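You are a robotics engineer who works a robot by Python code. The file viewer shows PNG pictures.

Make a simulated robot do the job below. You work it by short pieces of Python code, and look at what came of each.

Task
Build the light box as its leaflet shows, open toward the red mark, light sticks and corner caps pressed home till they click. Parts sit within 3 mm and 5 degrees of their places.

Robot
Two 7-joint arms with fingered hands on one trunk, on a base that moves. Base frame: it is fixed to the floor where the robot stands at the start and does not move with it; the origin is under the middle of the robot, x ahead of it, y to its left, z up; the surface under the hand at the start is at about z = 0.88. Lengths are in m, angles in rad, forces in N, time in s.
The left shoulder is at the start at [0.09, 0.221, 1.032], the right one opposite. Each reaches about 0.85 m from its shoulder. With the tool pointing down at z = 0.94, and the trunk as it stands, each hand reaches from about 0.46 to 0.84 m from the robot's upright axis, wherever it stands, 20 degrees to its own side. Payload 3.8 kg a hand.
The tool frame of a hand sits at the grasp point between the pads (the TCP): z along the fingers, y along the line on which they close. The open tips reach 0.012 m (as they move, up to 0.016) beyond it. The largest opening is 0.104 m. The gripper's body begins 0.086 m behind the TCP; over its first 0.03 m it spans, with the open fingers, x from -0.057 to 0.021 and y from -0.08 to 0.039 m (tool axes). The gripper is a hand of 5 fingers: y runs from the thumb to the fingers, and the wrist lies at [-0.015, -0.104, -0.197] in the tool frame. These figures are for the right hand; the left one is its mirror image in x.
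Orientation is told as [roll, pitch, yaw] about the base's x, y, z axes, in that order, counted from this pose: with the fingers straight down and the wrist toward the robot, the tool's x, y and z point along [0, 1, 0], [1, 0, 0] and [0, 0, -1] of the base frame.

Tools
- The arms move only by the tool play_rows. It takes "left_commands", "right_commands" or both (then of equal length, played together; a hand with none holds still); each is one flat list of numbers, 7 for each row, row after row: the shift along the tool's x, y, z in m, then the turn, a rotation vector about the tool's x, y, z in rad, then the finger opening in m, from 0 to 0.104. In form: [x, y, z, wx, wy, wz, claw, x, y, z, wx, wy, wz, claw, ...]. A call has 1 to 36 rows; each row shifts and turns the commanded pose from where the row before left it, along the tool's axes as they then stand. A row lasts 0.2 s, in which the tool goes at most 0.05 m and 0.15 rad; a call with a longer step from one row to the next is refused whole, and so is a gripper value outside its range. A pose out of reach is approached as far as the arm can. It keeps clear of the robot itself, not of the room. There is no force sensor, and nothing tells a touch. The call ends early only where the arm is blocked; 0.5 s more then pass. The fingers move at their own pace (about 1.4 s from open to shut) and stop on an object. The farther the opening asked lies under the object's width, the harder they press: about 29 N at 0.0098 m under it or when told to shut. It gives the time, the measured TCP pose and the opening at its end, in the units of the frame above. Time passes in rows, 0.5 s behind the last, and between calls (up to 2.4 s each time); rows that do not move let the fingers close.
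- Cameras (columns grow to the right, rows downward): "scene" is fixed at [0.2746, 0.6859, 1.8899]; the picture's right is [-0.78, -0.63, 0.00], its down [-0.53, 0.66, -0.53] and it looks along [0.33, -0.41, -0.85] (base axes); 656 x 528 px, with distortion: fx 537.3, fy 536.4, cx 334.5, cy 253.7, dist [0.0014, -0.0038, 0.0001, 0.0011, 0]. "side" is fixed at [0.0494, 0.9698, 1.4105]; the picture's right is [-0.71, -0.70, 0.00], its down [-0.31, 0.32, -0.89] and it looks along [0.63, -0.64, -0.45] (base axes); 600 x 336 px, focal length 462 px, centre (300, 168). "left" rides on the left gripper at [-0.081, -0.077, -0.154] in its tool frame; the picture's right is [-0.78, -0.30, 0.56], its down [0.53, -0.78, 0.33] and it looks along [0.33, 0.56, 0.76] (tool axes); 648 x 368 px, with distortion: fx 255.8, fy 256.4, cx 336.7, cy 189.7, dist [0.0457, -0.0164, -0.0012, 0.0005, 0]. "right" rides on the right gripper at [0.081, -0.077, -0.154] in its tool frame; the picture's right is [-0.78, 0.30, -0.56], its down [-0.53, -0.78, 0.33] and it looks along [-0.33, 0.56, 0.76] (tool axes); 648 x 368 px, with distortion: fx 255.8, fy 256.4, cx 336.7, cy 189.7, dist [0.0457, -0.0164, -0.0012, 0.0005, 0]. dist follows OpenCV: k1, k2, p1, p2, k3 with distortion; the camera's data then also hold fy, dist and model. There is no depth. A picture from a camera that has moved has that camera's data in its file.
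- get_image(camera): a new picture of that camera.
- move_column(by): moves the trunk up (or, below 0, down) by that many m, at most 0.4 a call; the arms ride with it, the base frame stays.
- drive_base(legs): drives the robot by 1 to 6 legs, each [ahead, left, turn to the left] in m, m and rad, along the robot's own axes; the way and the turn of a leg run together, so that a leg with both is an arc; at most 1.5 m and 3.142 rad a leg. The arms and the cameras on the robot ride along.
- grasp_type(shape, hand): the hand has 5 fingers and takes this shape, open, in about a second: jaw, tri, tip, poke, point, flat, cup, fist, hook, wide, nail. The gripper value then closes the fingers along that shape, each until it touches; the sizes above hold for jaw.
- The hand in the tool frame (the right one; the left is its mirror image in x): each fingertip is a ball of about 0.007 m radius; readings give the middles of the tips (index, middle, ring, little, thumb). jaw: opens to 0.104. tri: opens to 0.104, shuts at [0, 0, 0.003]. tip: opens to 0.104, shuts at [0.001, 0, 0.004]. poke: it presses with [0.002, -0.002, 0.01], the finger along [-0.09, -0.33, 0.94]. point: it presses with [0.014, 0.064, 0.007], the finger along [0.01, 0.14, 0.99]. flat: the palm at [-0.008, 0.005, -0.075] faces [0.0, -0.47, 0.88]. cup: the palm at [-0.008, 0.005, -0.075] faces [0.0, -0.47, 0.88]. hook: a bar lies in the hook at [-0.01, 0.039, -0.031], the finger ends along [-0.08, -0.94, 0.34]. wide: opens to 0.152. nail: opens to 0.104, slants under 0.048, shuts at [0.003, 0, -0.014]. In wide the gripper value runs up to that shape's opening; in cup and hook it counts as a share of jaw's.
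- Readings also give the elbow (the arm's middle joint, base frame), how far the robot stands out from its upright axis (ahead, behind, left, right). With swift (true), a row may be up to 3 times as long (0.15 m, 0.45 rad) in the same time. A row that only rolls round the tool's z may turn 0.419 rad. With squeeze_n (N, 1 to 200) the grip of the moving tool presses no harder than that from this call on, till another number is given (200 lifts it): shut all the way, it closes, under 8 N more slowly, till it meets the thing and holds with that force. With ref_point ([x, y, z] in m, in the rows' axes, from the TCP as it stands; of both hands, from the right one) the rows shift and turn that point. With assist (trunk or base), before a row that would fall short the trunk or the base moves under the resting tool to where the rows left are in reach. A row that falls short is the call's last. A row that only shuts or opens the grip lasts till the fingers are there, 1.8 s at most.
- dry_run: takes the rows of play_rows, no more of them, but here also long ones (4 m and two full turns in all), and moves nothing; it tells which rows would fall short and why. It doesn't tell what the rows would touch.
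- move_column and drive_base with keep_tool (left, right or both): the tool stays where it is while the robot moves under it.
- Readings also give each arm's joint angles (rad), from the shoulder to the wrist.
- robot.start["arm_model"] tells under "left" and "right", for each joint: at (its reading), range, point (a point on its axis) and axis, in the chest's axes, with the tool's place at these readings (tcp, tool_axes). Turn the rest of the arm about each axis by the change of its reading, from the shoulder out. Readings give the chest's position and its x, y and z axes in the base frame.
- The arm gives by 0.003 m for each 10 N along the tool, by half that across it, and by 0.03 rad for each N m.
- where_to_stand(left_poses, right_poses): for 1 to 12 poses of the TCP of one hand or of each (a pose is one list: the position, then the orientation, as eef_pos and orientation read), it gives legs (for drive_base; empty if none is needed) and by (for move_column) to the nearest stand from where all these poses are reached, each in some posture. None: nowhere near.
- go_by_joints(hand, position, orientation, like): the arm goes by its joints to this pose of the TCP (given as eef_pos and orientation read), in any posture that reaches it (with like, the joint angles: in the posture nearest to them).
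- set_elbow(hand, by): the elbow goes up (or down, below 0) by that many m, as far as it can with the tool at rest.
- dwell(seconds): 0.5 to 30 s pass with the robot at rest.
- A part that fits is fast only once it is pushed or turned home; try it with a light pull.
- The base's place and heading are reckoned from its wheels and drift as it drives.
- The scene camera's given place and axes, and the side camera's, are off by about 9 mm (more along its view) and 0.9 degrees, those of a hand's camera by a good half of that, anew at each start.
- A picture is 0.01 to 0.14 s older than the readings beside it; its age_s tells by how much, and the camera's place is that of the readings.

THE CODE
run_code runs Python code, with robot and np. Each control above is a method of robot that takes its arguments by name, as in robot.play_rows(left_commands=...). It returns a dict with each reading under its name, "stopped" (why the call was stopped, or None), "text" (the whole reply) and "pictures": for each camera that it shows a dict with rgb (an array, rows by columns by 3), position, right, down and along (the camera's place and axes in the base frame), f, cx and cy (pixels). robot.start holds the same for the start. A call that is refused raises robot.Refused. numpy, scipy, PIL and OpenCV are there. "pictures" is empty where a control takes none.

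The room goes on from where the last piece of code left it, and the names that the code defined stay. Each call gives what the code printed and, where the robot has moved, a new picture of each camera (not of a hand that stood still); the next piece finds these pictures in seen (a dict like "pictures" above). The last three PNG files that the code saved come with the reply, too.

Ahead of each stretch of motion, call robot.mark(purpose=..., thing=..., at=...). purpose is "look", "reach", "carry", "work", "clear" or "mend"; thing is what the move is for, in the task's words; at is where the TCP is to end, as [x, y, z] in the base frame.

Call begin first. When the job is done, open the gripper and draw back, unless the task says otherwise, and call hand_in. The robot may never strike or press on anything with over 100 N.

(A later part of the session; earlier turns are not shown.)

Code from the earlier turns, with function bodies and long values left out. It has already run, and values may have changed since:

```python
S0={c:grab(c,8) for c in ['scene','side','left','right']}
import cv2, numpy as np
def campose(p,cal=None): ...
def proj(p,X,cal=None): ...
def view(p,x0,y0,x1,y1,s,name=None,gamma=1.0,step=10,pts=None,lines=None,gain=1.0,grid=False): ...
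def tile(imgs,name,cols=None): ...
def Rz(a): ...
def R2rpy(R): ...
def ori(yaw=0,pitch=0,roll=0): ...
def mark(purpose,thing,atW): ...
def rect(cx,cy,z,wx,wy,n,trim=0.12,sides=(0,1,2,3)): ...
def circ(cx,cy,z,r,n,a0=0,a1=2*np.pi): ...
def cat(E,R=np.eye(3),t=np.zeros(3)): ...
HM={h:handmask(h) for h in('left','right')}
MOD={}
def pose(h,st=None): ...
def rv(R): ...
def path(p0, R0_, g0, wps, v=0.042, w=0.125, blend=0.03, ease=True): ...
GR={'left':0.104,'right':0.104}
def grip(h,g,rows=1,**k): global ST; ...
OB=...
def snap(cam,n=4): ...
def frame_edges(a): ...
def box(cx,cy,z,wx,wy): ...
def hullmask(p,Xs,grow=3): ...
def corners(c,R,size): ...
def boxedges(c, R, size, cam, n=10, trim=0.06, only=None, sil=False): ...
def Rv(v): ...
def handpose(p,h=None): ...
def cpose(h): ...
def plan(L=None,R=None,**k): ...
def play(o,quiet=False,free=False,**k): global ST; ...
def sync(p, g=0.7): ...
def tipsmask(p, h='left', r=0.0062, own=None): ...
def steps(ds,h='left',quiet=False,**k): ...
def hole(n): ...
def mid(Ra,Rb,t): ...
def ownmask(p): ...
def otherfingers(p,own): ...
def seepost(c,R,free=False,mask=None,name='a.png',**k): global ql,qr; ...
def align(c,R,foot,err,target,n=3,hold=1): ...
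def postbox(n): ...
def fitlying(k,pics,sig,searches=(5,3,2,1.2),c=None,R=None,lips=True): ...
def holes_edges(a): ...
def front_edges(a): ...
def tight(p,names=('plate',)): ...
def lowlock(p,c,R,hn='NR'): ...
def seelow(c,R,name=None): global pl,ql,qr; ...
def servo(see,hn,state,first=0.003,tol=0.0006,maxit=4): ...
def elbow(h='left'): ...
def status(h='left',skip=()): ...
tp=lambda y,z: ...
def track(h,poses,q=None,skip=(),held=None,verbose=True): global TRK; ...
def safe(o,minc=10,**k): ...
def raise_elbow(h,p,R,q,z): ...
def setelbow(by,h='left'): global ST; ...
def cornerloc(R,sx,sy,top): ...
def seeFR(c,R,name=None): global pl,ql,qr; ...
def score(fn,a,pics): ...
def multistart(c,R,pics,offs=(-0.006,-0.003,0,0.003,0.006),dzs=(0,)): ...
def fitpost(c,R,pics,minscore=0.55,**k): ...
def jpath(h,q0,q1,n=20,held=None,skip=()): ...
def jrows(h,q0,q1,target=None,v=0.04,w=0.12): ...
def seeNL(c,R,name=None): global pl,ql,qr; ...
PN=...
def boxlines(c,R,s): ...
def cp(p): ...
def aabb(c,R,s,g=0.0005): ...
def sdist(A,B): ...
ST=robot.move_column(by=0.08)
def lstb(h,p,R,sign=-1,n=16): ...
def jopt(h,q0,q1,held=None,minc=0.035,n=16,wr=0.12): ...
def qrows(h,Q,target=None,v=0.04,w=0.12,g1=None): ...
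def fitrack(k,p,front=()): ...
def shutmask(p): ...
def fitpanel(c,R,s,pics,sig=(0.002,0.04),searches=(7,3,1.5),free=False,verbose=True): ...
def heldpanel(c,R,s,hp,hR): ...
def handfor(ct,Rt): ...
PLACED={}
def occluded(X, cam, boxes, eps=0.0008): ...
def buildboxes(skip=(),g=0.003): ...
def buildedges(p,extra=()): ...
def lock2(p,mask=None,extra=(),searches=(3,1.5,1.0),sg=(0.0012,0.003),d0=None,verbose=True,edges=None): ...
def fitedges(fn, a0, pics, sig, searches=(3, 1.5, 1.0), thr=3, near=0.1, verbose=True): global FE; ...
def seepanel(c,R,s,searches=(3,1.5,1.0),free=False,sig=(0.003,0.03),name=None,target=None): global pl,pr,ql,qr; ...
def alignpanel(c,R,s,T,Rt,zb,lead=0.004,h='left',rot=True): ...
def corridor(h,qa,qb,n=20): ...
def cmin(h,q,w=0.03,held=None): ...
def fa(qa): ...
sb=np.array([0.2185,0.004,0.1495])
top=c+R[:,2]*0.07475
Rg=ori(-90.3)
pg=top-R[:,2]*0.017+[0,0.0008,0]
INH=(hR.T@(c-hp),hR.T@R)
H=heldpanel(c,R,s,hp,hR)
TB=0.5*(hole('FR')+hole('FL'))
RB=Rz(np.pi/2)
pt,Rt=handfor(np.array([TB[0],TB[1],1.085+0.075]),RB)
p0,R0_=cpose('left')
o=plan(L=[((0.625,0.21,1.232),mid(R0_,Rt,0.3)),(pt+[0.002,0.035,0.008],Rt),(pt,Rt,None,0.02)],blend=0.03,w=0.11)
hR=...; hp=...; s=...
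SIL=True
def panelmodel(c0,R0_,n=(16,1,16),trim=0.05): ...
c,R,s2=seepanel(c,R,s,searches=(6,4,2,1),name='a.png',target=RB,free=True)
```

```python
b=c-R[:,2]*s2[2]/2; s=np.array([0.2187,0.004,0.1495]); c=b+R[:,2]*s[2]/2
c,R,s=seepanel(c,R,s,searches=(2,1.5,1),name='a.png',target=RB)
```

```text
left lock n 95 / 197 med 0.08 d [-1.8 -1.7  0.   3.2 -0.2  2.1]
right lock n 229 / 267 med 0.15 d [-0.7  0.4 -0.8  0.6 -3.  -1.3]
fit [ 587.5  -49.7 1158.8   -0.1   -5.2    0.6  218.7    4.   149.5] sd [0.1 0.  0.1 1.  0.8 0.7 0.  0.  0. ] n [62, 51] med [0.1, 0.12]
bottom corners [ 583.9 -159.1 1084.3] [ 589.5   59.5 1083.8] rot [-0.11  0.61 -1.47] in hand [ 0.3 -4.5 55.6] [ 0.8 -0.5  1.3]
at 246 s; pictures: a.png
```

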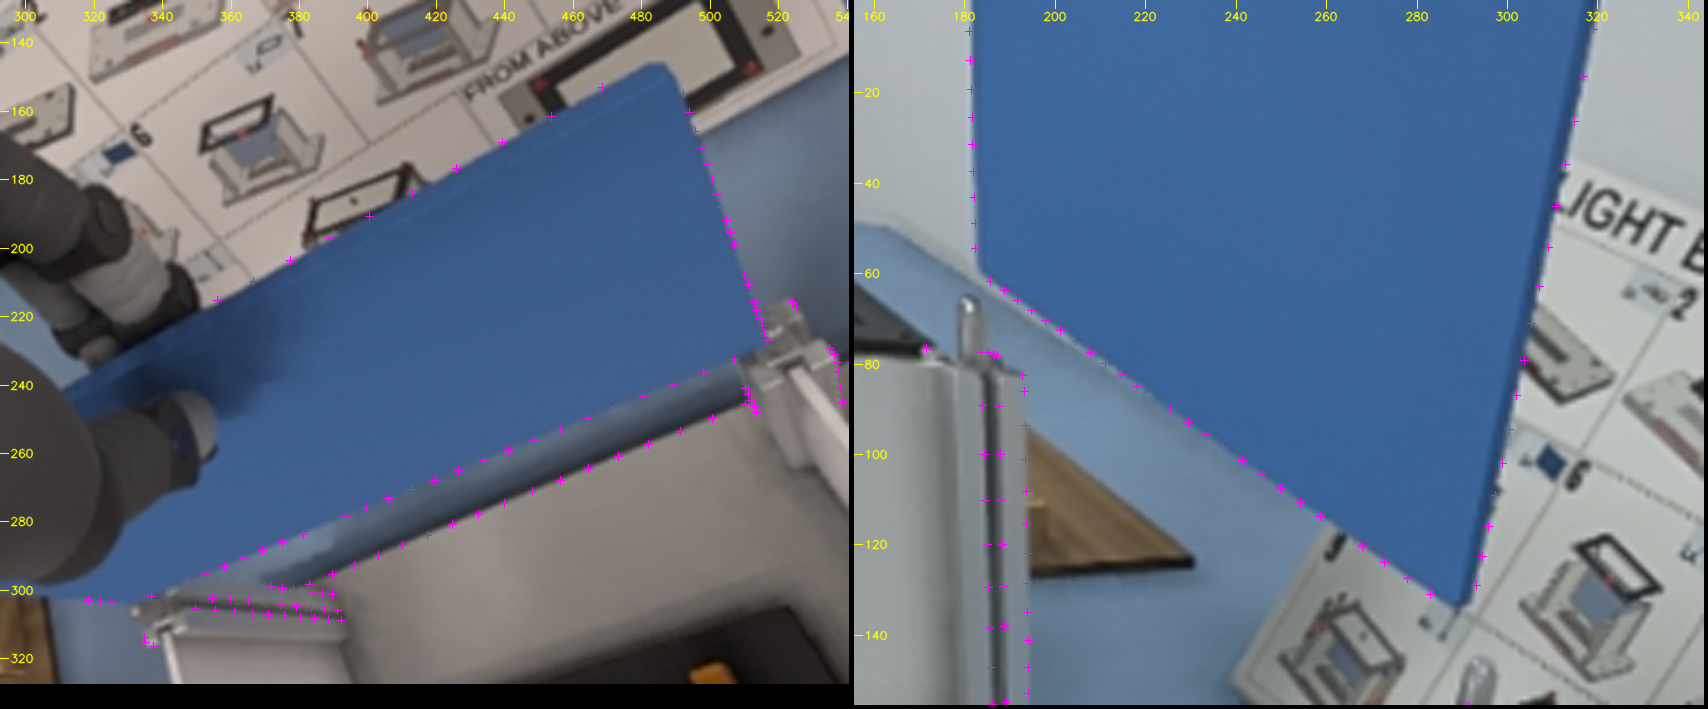

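```python
c,R=alignpanel(c,R,s,TB,RB,1.078)
c,R,s=seepanel(c,R,s,target=RB)
b=c-R[:,2]*s[2]/2
if abs(b[1]-TB[1])<0.0018 and abs(b[0]-TB[0])<0.003:
    c,R=alignpanel(c,R,s,TB,RB,1.059,lead=0.002,rot=np.linalg.norm(rv(R@RB.T))>0.004)
    c,R,s=seepanel(c,R,s,name='a.png',target=RB)
```

```text
left miss mm [-0.8 -0.8 -1.7] deg [-0.22 -0.06 -0.34] w 0.0 q [ 1.96  0.04 -1.61  1.11  1.18 -1.61  1.42] t 247.0
left lock n 96 / 198 med 0.08 d [-1.  -1.7 -0.2  2.  -1.4  1.2]
right lock n 230 / 267 med 0.14 d [-0.6  0.6 -0.9  0.4 -3.  -1.3]
fit [ 588.6  -48.7 1153.   -11.9    0.5   -4.1  218.7    4.   149.5] sd [0.1 0.  0.1 0.9 0.8 0.6 0.  0.  0. ] n [61, 53] med [0.08, 0.09]
bottom corners [ 588.2 -158.9 1079.6] [ 589.    59.8 1077. ] rot [-0.68  0.03 -0.23] in hand [ 0.1 -4.4 55.7] [ 0.7 -0.8  1.3]
left miss mm [-0.6 -1.  -1.2] deg [ 0.18  0.09 -0.04] w 0.0 q [ 1.94  0.04 -1.63  1.12  1.16 -1.61  1.43] t 248.0
left lock n 85 / 193 med 0.07 d [-0.5 -1.4  0.   0.7 -1.1  1.7]
right lock n 220 / 255 med 0.13 d [-0.6  0.6 -1.   0.7 -2.9 -1.2]
fit [ 589.5  -47.4 1133.3    9.3   -2.9    4.7  218.7    4.   149.5] sd [0.1 0.  0.1 1.1 0.8 0.7 0.  0.  0. ] n [59, 56] med [0.11, 0.12]
bottom corners [ 590.3 -156.  1057.6] [ 589.2   62.6 1059.6] rot [ 0.53 -0.17  0.27] in hand [ 0.2 -4.  55.7] [ 0.3 -0.6  1.4]
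at 248 s; pictures: scene, left, side, a.png
```

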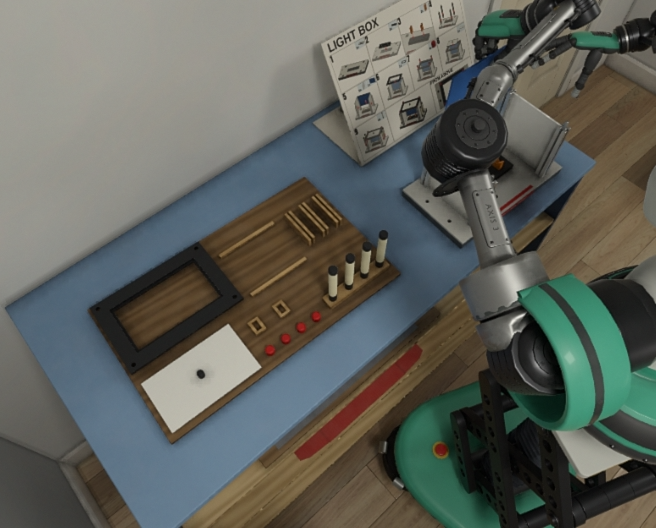

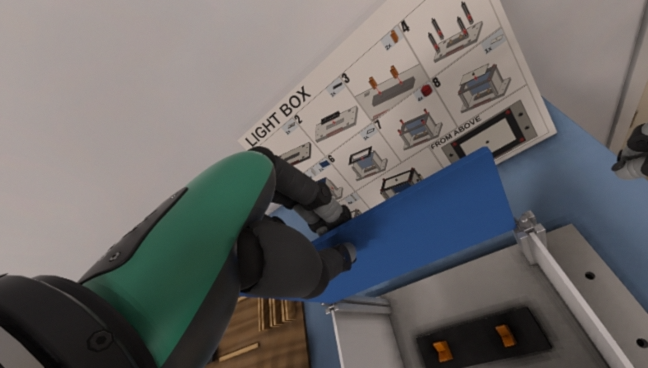

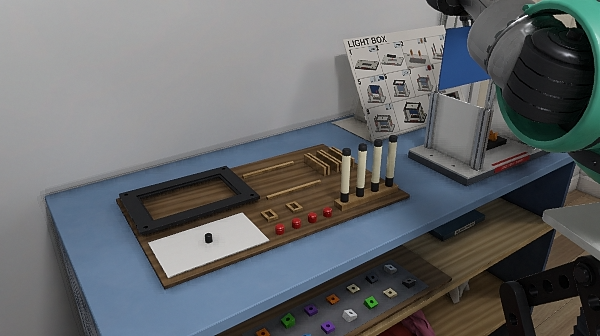

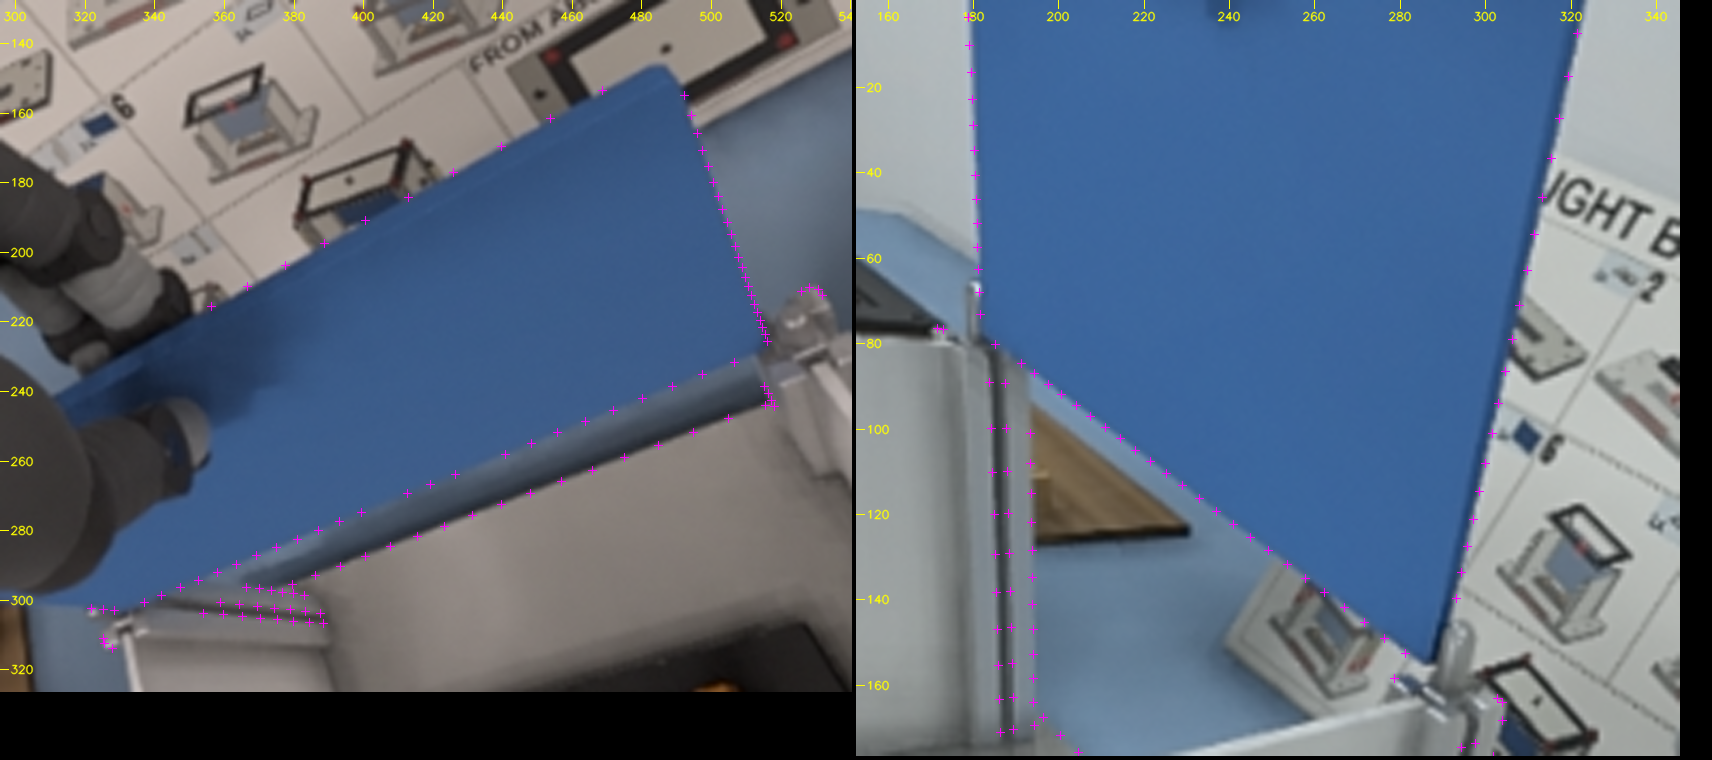

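```python
b=c-R[:,2]*s[2]/2; e=0.6*rv(RB@R.T); d=np.array([-0.0006,-0.0011,0]); p0,R0_=cpose('left')
p1=b+d+Rv(e)@(p0-b); R1=Rv(e)@R0_
play({'left':[(p1+[0,0,-z],R1,0.0) for z in (0.0,0.002,0.005,0.010,0.016,0.024)]})
c,R,s=seepanel(b+d+Rv(e)@(c-b)+[0,0,-0.024],Rv(e)@R,s,name='a.png',target=RB); status()
```

```text
left miss mm [-0.6 -0.1 -0.1] deg [ 0.21  0.08 -0.19] w 0.0 q [ 1.9   0.06 -1.64  1.17  1.13 -1.59  1.47] t 249.6
left lock n 79 / 187 med 0.05 d [-0.4 -0.6 -0.5  1.2  0.1  0.2]
right lock n 212 / 248 med 0.13 d [-0.5  0.6 -0.9  0.5 -2.9 -1.3]
fit [ 588.7  -48.3 1109.8    2.6   -2.9   -3.9  218.7    4.   149.5] sd [0.1 0.1 0.1 1.1 0.8 0.7 0.  0.  0. ] n [53, 54] med [0.1, 0.12]
bottom corners [ 588.8 -157.2 1034.3] [ 589.2   61.5 1035.7] rot [ 0.36 -0.24 -0.11] in hand [ 0.2 -3.8 55.9] [ 0.3 -0.6  1.5]
elbow [0.402 0.277 1.326] q [ 1.9   0.06 -1.64  1.17  1.13 -1.59  1.47] clear [(94, 'rh', 4), (112, 'pFL', 20), (123, 'pFR', 10), (133, 'wl', 20)]
at 250 s; pictures: scene, left, side, a.png
```

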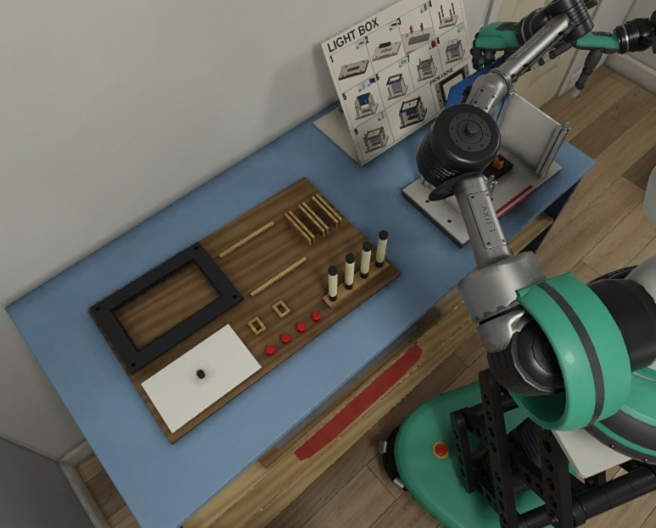

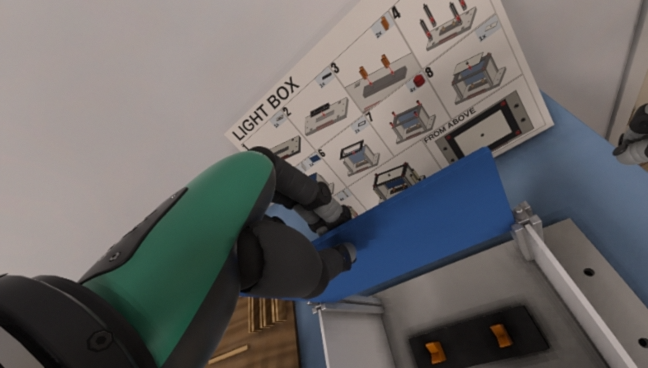

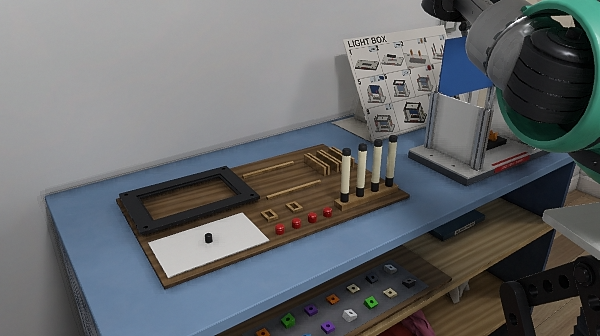

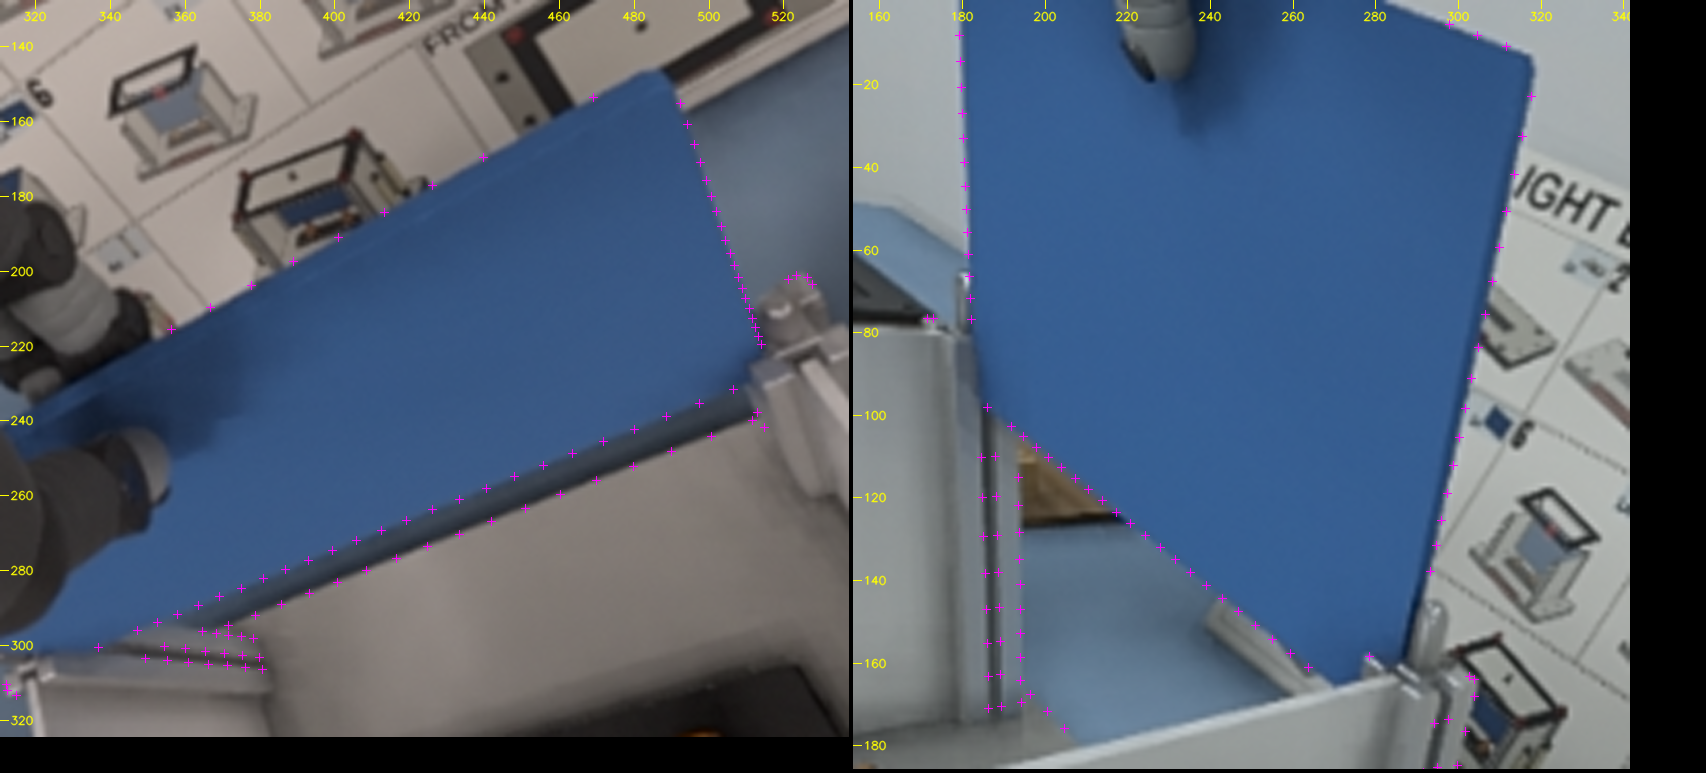

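```python
p0,R0_=cpose('left'); track('left',path(p0,R0_,0.0,[(p0+[0,0,-0.13],R0_)]))
if TRK['clear']>10:
    steps([(0.0003,0.0003,-0.012),(0.0003,0.0004,-0.02),(0,0,-0.025),(0,0,-0.025),(0,0,-0.02),(0,0,-0.014),(0,0,-0.008),(0,0,-0.0035),(0,0,-0.002)])
    c,R,s=seepanel(c+[0,0,-0.1295],RB,s,name='a.png',target=RB); status()
```

```text
left n 5 bad [] margin 0.44 end q [ 1.71  0.07 -1.77  1.23  1.   -1.45  1.64] elbow [0.41 0.28 1.27] zmin 1.27 clear [(57, 'pFL', 22, 4), (61, 'rh', 4, 2), (61, 'rh', 4, 3)]
steps read [   1.1   -0.8 -129.8] off [-0.1 -1.6 -0.4] [ 0.2   0.08 -0.07] w 0.0
left lock n 21 / 131 med 0.06 d [-0.2 -1.2 -1.1  2.3 -0.2 -1.1]
right lock n 184 / 222 med 0.11 d [-0.5  0.8 -0.9  0.1 -2.9 -1.3]
fit [589.5 -48.3 979.8  -4.9   1.9  -4.1 218.7   4.  149.5] sd [0.2 3.  0.4 4.8 1.  1.9 0.  0.  0. ] n [36, 12] med [0.07, 0.09]
bottom corners [ 588.9 -158.1  905.6] [589.8  60.6 904.5] rot [-0.28  0.11 -0.23] in hand [-1.  -4.7 55.3] [ 0.7 -1.1  1.5]
elbow [0.412 0.276 1.27 ] q [ 1.72  0.07 -1.77  1.23  1.   -1.45  1.64] clear [(55, 'pFL', 23), (60, 'rh', 4), (69, 'wl', 25), (86, 'pFR', 8)]
at 252 s; pictures: scene, left, side, a.png
```

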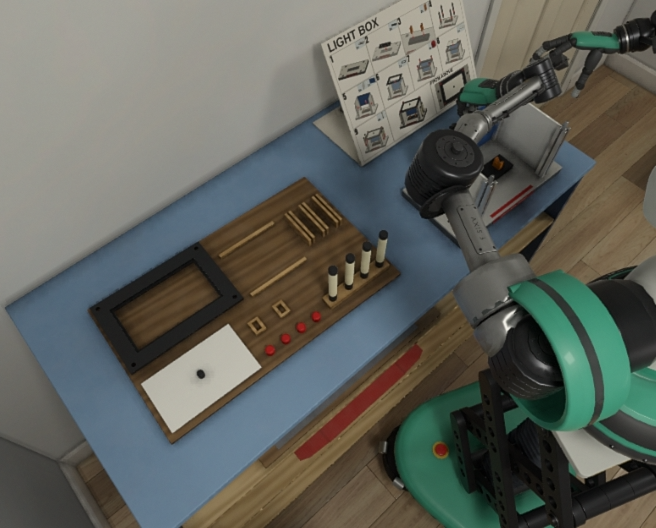

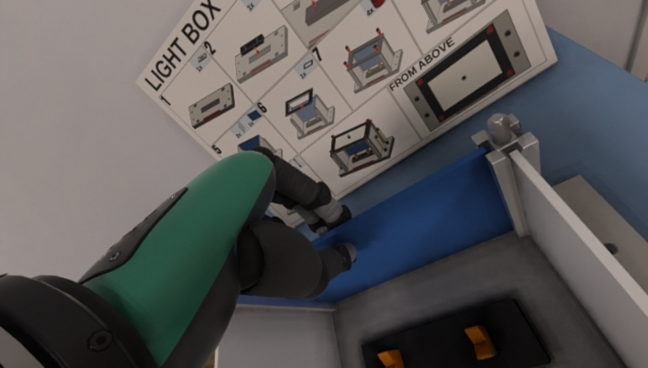

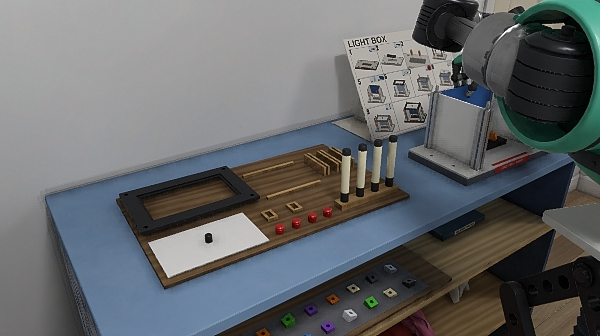

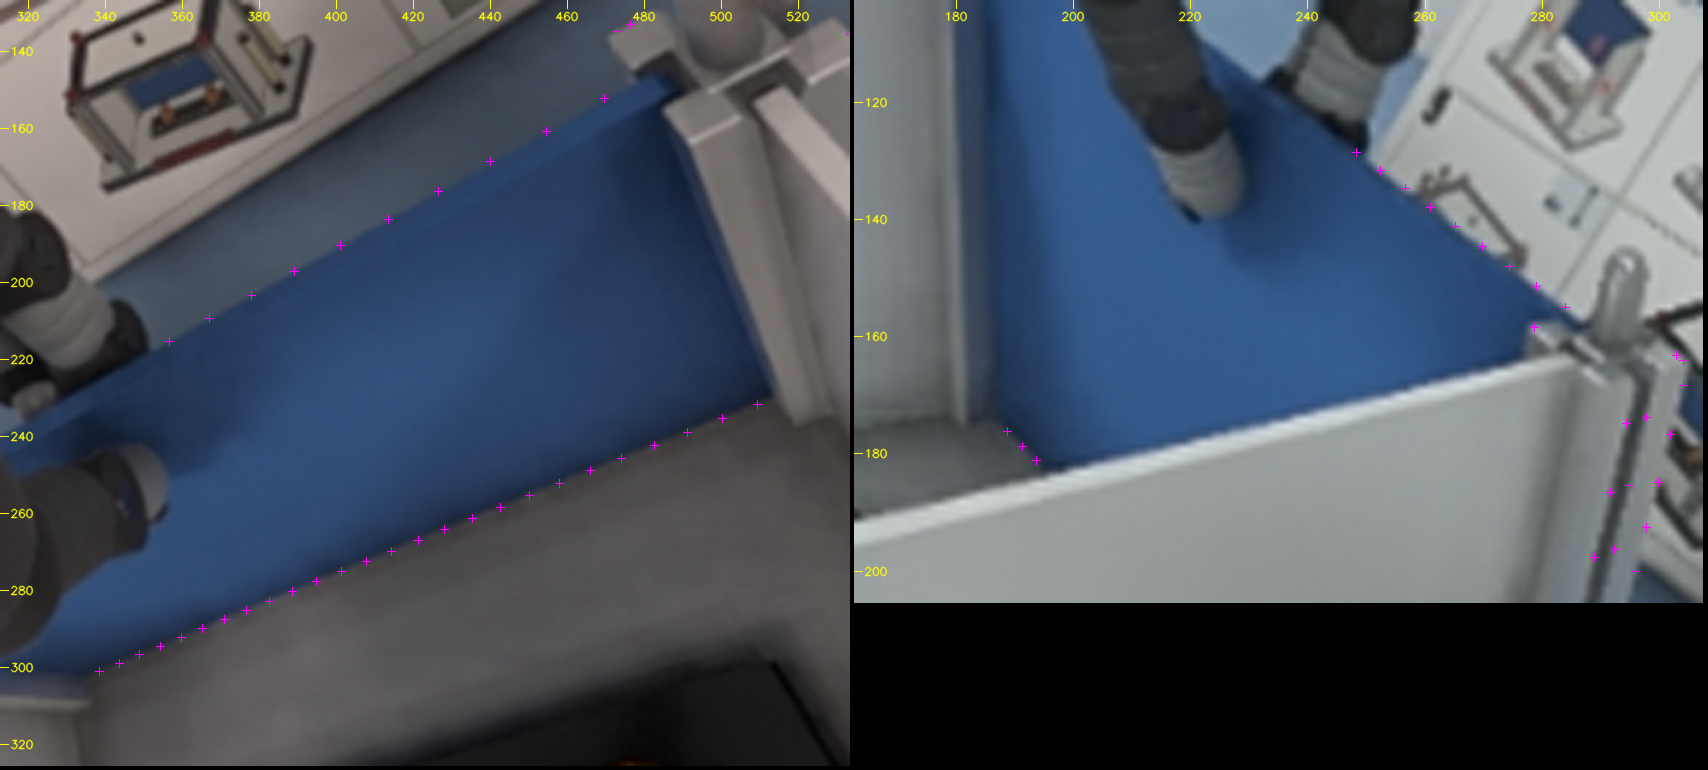

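```python
PLACED['wb']=(np.array([TB[0],TB[1],0.9056+0.07475]),RB,s.copy()); OB['wb']=aabb(*PLACED['wb'])
OB['rack']=(0.628,0.722,0.285,0.38,0.888,0.914); OB['dif']=(0.471,0.588,0.619,0.816,0.888,0.893); OB['knob']=(0.52,0.54,0.707,0.727,0.888,0.912); OB['caps']=(0.476,0.497,0.463,0.597,0.888,0.904)
print(np.round(MOD['frame'][1]*1000,1))
p0,R0_=cpose('left'); pf=np.array([0.629,0.691,0.975]); Rf=ori(-0.35)
wps=[(p0+[0,0,0.045],R0_,0.018,0.025),(p0+[0,0.05,0.085],ori(0)),((0.605,0.30,1.12),ori(0)),(pf+[0,-0.04,0.04],Rf,0.052),(pf,Rf,0.052,0.03)]
GR['left']=0.018; o=plan(L=wps,blend=0.02); ok=safe(o,skip=('wb',),minc=15); GR['left']=0.0
if ok:
    mark('clear','blue back panel',p0+[0,0,0.045]); grip('left',0.018)
    play({'left':o['left'][:3]},quiet=True); mark('reach','black frame',(0.629,0.691,0.9)); play({'left':o['left'][3:]},free=True); status()
pl=snap('left',5); sync(pl,0.7); X,T=frame_edges(MOD['frame'][1])
view(pl,0,0,648,368,2,'a.png',step=50,gamma=0.55,pts=X[::2])
```

```text
[700.2 691.4  -6.  903.1 176.1 256.9 117.  197.   75.  115.4   4.6]
left n 23 bad [] margin 0.45 end q [ 1.81  1.8  -1.93  1.42  1.58 -0.75 -0.04] elbow [0.2  0.67 1.23] zmin 1.23 clear [(36, 'pFL', 30, 5), (37, 'pFL', 15, 4), (51, 'pFL', 10, 6)]
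dry 23 rows: every row is in reach
grip 0.0162 [[-0.0085, 0.0158, 0.0034], [0.009, 0.0159, 0.0039], [0.0254, -0.007, -0.0565], [0.0361, -0.0093, -0.0624], [0.0008, -0.0172, 0.0028]] None
left miss mm [ 3.1 -0.   2. ] deg [-0.11  0.12 -0.03] w 50.3 q [ 1.8   1.79 -1.93  1.42  1.59 -0.74 -0.04] t 259.1
elbow [0.209 0.669 1.232] q [ 1.8   1.79 -1.93  1.42  1.59 -0.74 -0.04] clear [(74, 'dif', 30), (78, 'tray', 20), (80, 'knob', 30), (85, 'table', 20)]
seen-cmd [ 2.1 -0.2 -0. ] [-0.02  0.1   0.02]
at 259 s; pictures: scene, left, side, a.png
```

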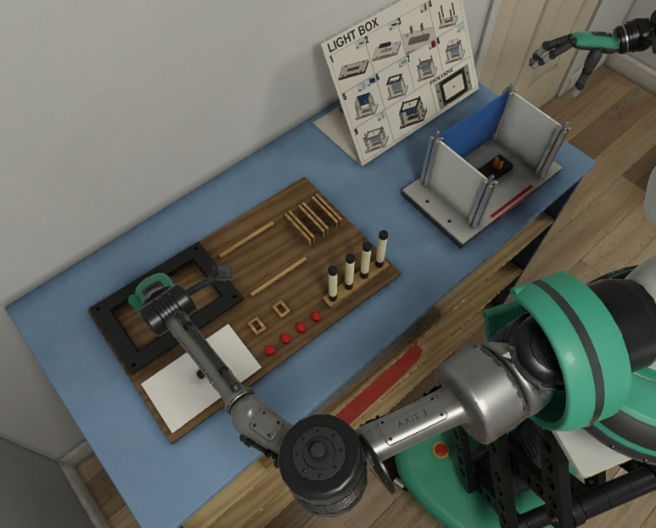

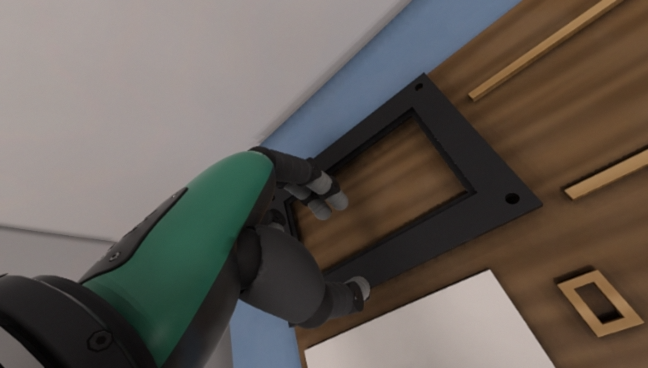

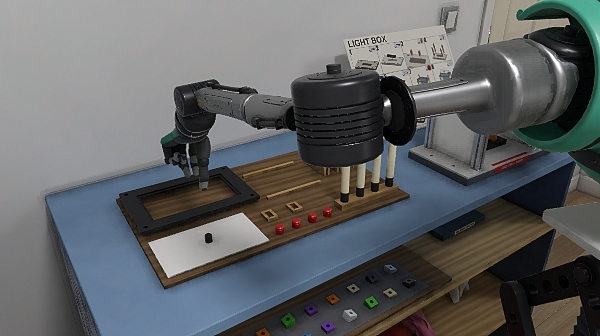

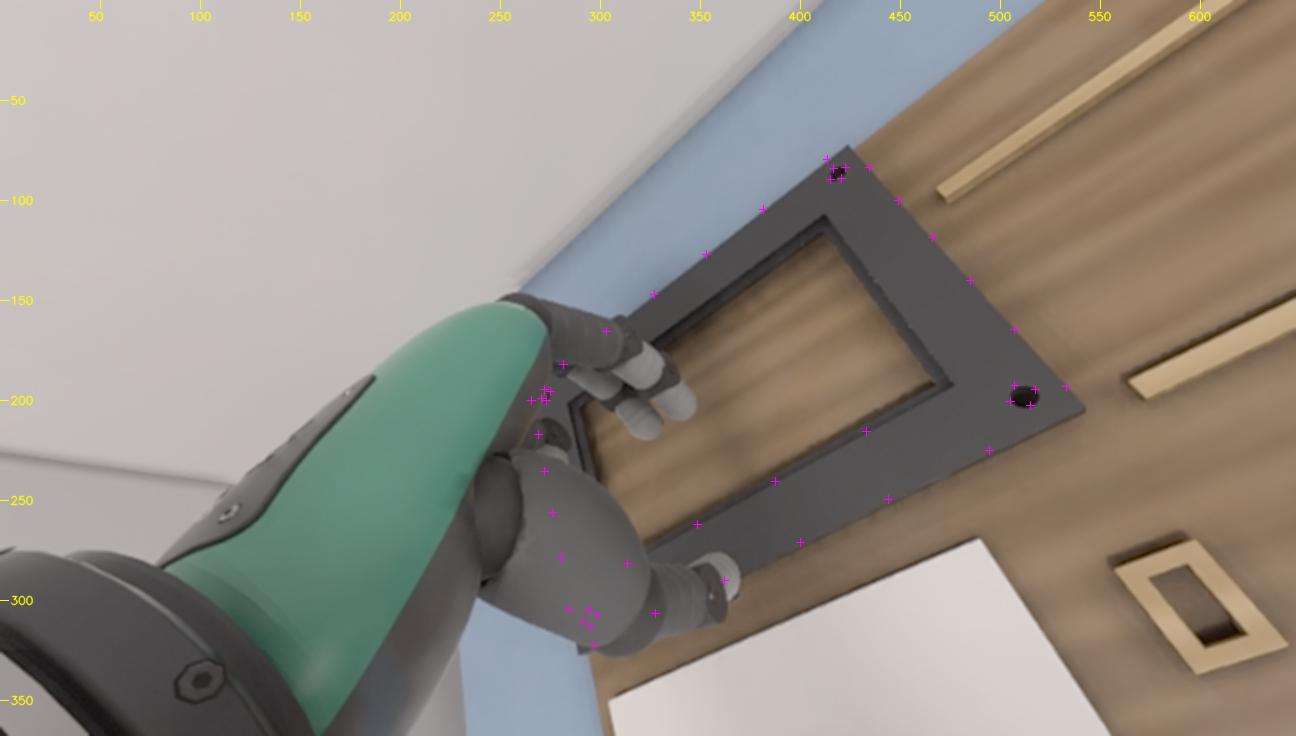

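```python
PF1=snap('left',12); a=MOD['frame'][1]
def framelines(c,R,zs=(0,),wi=(0.109,0.189),dz=0.004,th=0.012):
    f=lambda wx,wy,z:box(0,0,z,wx,wy)@R.T+c
    return [f(0.176,0.257,0),f(0.117,0.197,0),(f(*wi,-dz),(255,0,0)),(f(*wi,-th),(0,128,255)),(f(0.176,0.257,-th),(0,128,255))]
cF=np.array([a[0],a[1],a[3]]); RF=Rz(a[2])
tile([view(PF1,380,90,490,210,8,gamma=0.6,gain=2.5),view(PF1,380,90,490,210,8,gamma=0.6,gain=2.5,lines=framelines(cF,RF))],'a.png')
tile([view(S0['side'],110,160,270,240,8,gamma=0.55,gain=2),view(S0['side'],110,160,270,240,8,gamma=0.55,gain=2,lines=framelines(cF,RF))],'b.png',cols=1)
```

```text
at 259 s; pictures: a.png, b.png
```

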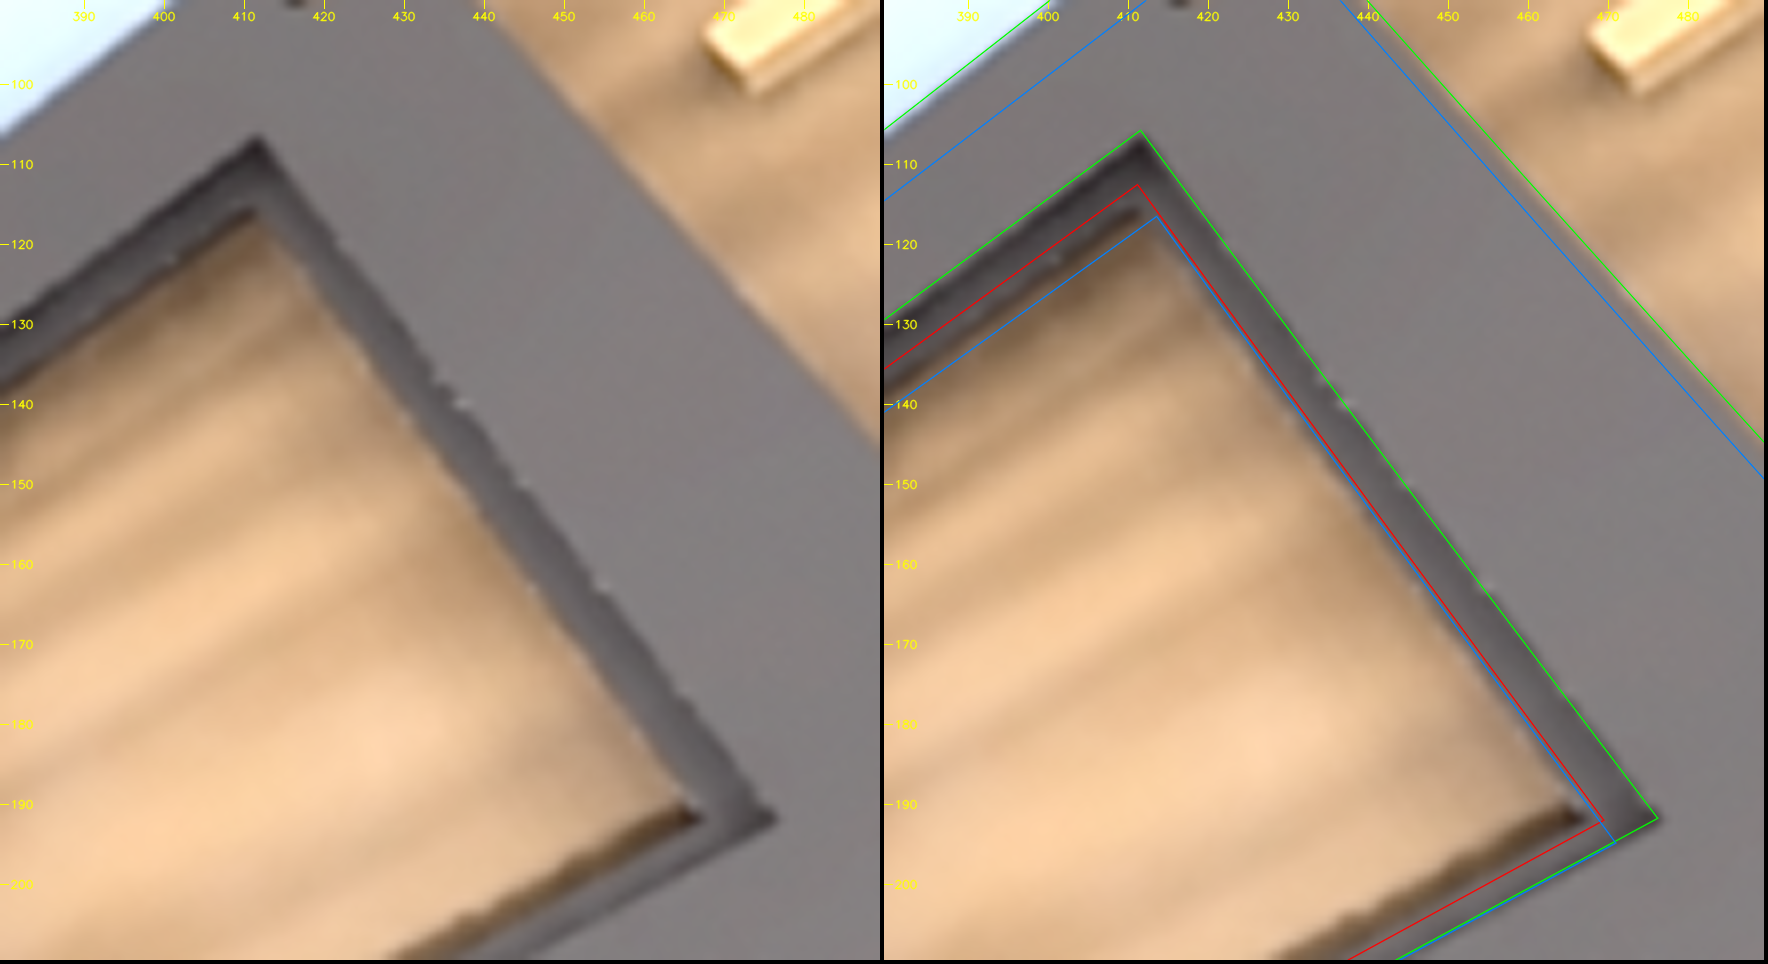

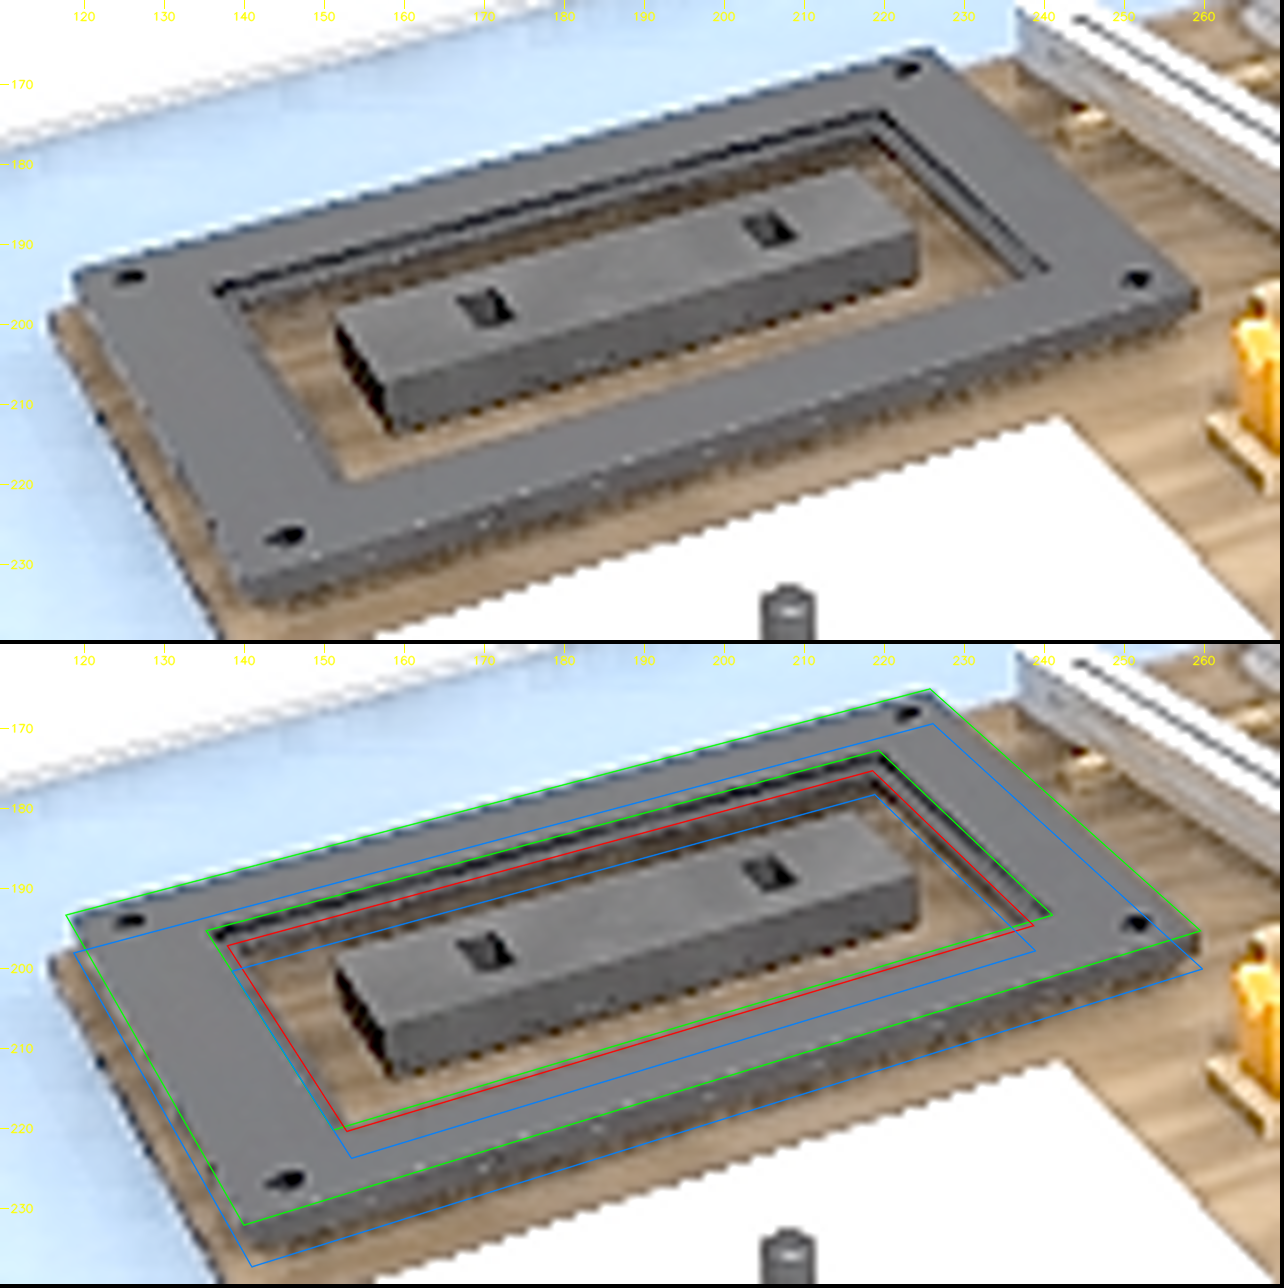

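```python
FD=[0.1761,0.2569,0.117,0.197,0.105,0.185,0.008,0.004,0.0046]
def framemodel(c0,R0_,holes=True,reb=True):
    def fn(a,p):
        ow,ol,rw,rl,iw,il,th,dz,hr=a[6:15]; R=Rv(a[3:6])@R0_; v=(campose(p)[1]-c0)@R0_; E=[]; up=v[2]>0.0
        for side,(ax,sg) in enumerate(((1,-1),(0,1),(1,1),(0,-1))):
            n=22 if ax==0 else 16; ho=(FD[0],FD[1])[ax]/2; hi=(FD[4],FD[5])[ax]/2; hb=(FD[2],FD[3])[ax]/2
            out=sg*v[ax]>ho; inn=sg*v[ax]<hi
            E+=rect(0,0,(-th if out else 0) if up else (0 if out else -th),ow,ol,n,0.03,(side,))
            if up:
                # see-through edge of the opening, and the rebate's top edge where its wall shows
                hidden=(sg*v[ax]-hb)/max(v[2],1e-3)*FD[7]>(hb-hi)
                if hidden: E+=rect(0,0,0,rw,rl,n,0.05,(side,))
                else: E+=rect(0,0,-th if inn else -dz,iw,il,n,0.05,(side,))
                if reb and inn: E+=rect(0,0,0,rw,rl,n//2,0.08,(side,))
        if holes and up:
            for i in(-1,1):
                for j in(-1,1): E+=circ(i*0.0751,j*0.1151,0,hr,10)
        return cat(E,R,a[:3])
    return fn
q=dict(PF1); q['mask']=HM['left']|hullmask(q,tipsmask(q,r=0.009),2)
pics=[q]+[dict(S0[k]) for k in('scene','side')]
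barbox=corners(np.array([0.70,0.691,0.9]),np.eye(3),(0.05,0.16,0.03))
for p in pics[1:]: p['mask']=hullmask(p,[barbox],1)
a=fitedges(framemodel(cF,RF),[*cF,0,0,0,*FD],pics,[0.002]*3+[0.003]*3+[0.0005,0.0005,0.001,0.001,0.003,0.003,0.002,0.002,0.0005],searches=(3,2,1.2),thr=2)
a=fitedges(framemodel(cF,RF),a,[q],[0.002]*3+[0.003]*3+[1e-6]*9,searches=(1.5,1.2),thr=2)
X=framemodel(cF,RF)(a,q)[0][FE['ob'][0][1]]; view(q,280,60,560,340,4,'a.png',gamma=0.6,gain=1.8,pts=X,step=20)
```

```text
fit [699.3 691.5 903.6   0.7  -0.5   1.2 177.2 256.8 117.4 197.4 102.5 186.4   6.1  -0.6   4.5] sd [0.1 0.1 0.2 1.4 1.7 0.9 0.3 0.2 0.5 0.3 0.6 0.2 0.4 0.7 0.1] n [131, 202, 158] med [0.18, 0.18, 0.15]
fit [699.  691.5 904.3   2.6   3.2   1.6 177.2 256.8 117.4 197.4 102.5 186.4   6.1  -0.6   4.5] sd [0.1 0.1 0.3 2.  2.3 1.  0.  0.  0.  0.  0.  0.  0.  0.  0. ] n [131] med [0.18]
at 259 s; pictures: a.png
```

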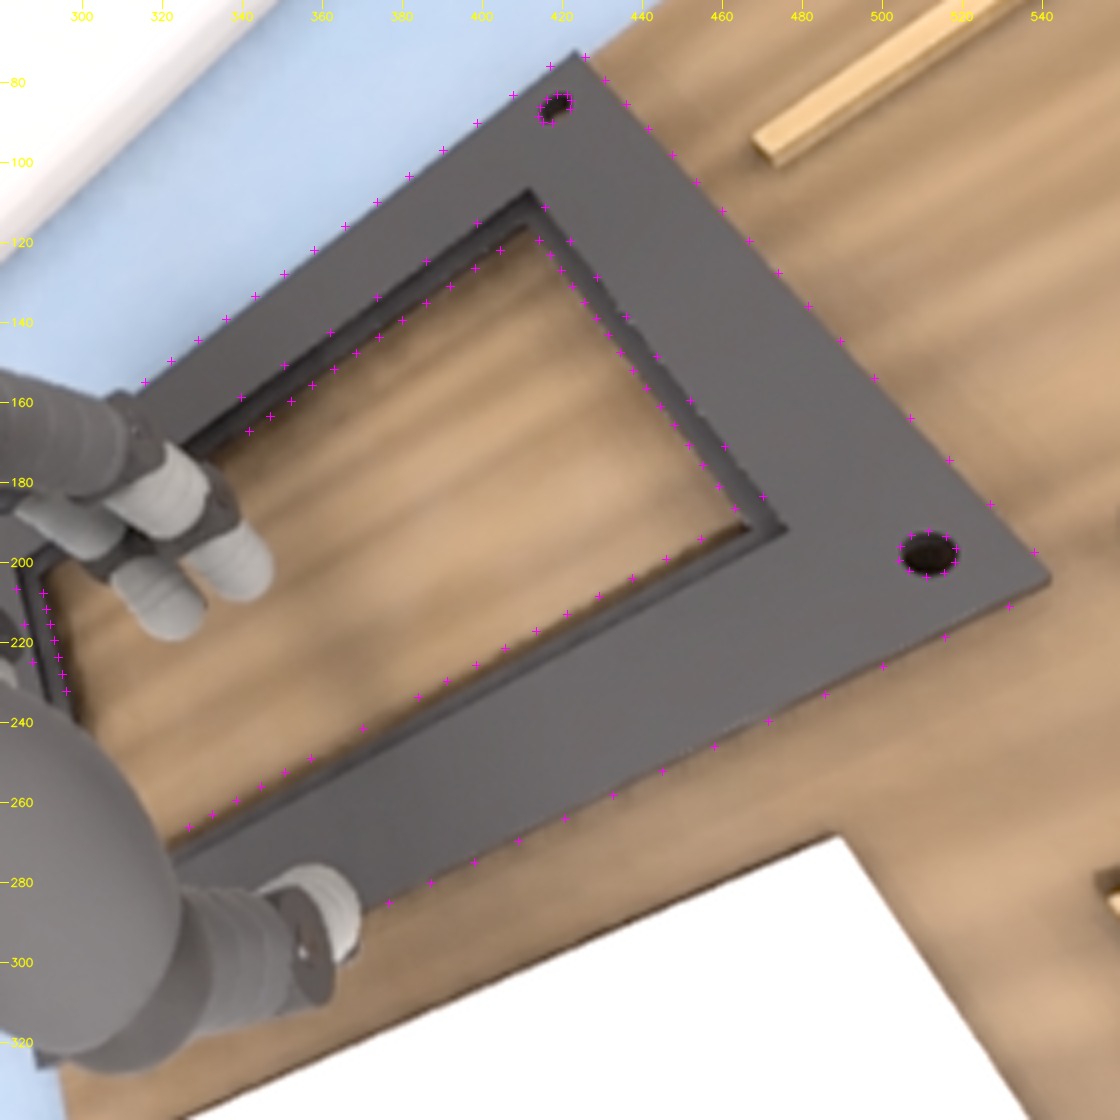

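```python
import matplotlib; matplotlib.use('Agg'); import matplotlib.pyplot as plt
cF2=a[:3]; RF2=Rv(a[3:6])@RF
def prof(p,A,B,d,rng,n=60):
    img=p['rgbf'] if 'rgbf' in p else p['rgb']; ts=np.linspace(rng[0],rng[1],160); out=0
    for u in np.linspace(0,1,n):
        X=(np.array(A)+(np.array(B)-np.array(A))*u)[None]+ts[:,None]*np.array(d)[None]; uv=proj(p,X@RF2.T+cF2).astype(np.float32)
        out=out+cv2.remap(img.astype(np.float32),uv[None,:,0],uv[None,:,1],cv2.INTER_CUBIC)[0]/n
    return ts*1000,out
fig,ax=plt.subplots(2,3,figsize=(15,8)); ax=ax.ravel()
sdd=S0['side']; scc=S0['scene']
for k,(p,A,B,d,rng,t) in enumerate([(PF1,(-0.088,-0.12,0),(-0.088,-0.03,0),(0,0,1),(-0.02,0.01),'left cam: near outer face (z)'),(sdd,(-0.088,-0.11,0),(-0.088,0.11,0),(0,0,1),(-0.022,0.008),'side: near outer face (z)'),(scc,(-0.088,-0.11,0),(-0.088,0.11,0),(0,0,1),(-0.025,0.01),'scene: near outer (z)'),
    (PF1,(-0.0585,-0.08,0),(-0.0585,0.0,0),(1,0,0),(-0.006,0.016),'left: near inner (x at top level)'),(PF1,(0.0585,-0.08,0),(0.0585,0.0,0),(0,0,1),(-0.035,0.006),'left: far inner (z at the wall)'),(sdd,(0.0585,-0.08,0),(0.0585,0.08,0),(0,0,1),(-0.022,0.006),'side: far inner (z at wall)')]):
    x,y=prof(p,A,B,d,rng); 
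    for j,cc in enumerate('rgb'): ax[k].plot(x,y[:,j],cc)
    ax[k].set_title(t); ax[k].grid()
plt.tight_layout(); plt.savefig('a.png',dpi=90)
for p in(PF1,sdd,scc): print((campose(p)[1]-cF2)@RF2)
```

```text
Traceback (most recent call last):
  File "code169", line 1, in <module>
    import matplotlib; matplotlib.use('Agg'); import matplotlib.pyplot as plt
    ^^^^^^^^^^^^^^^^^
ModuleNotFoundError: No module named 'matplotlib'
at 259 s; pictures: none, as the robot has not moved
```

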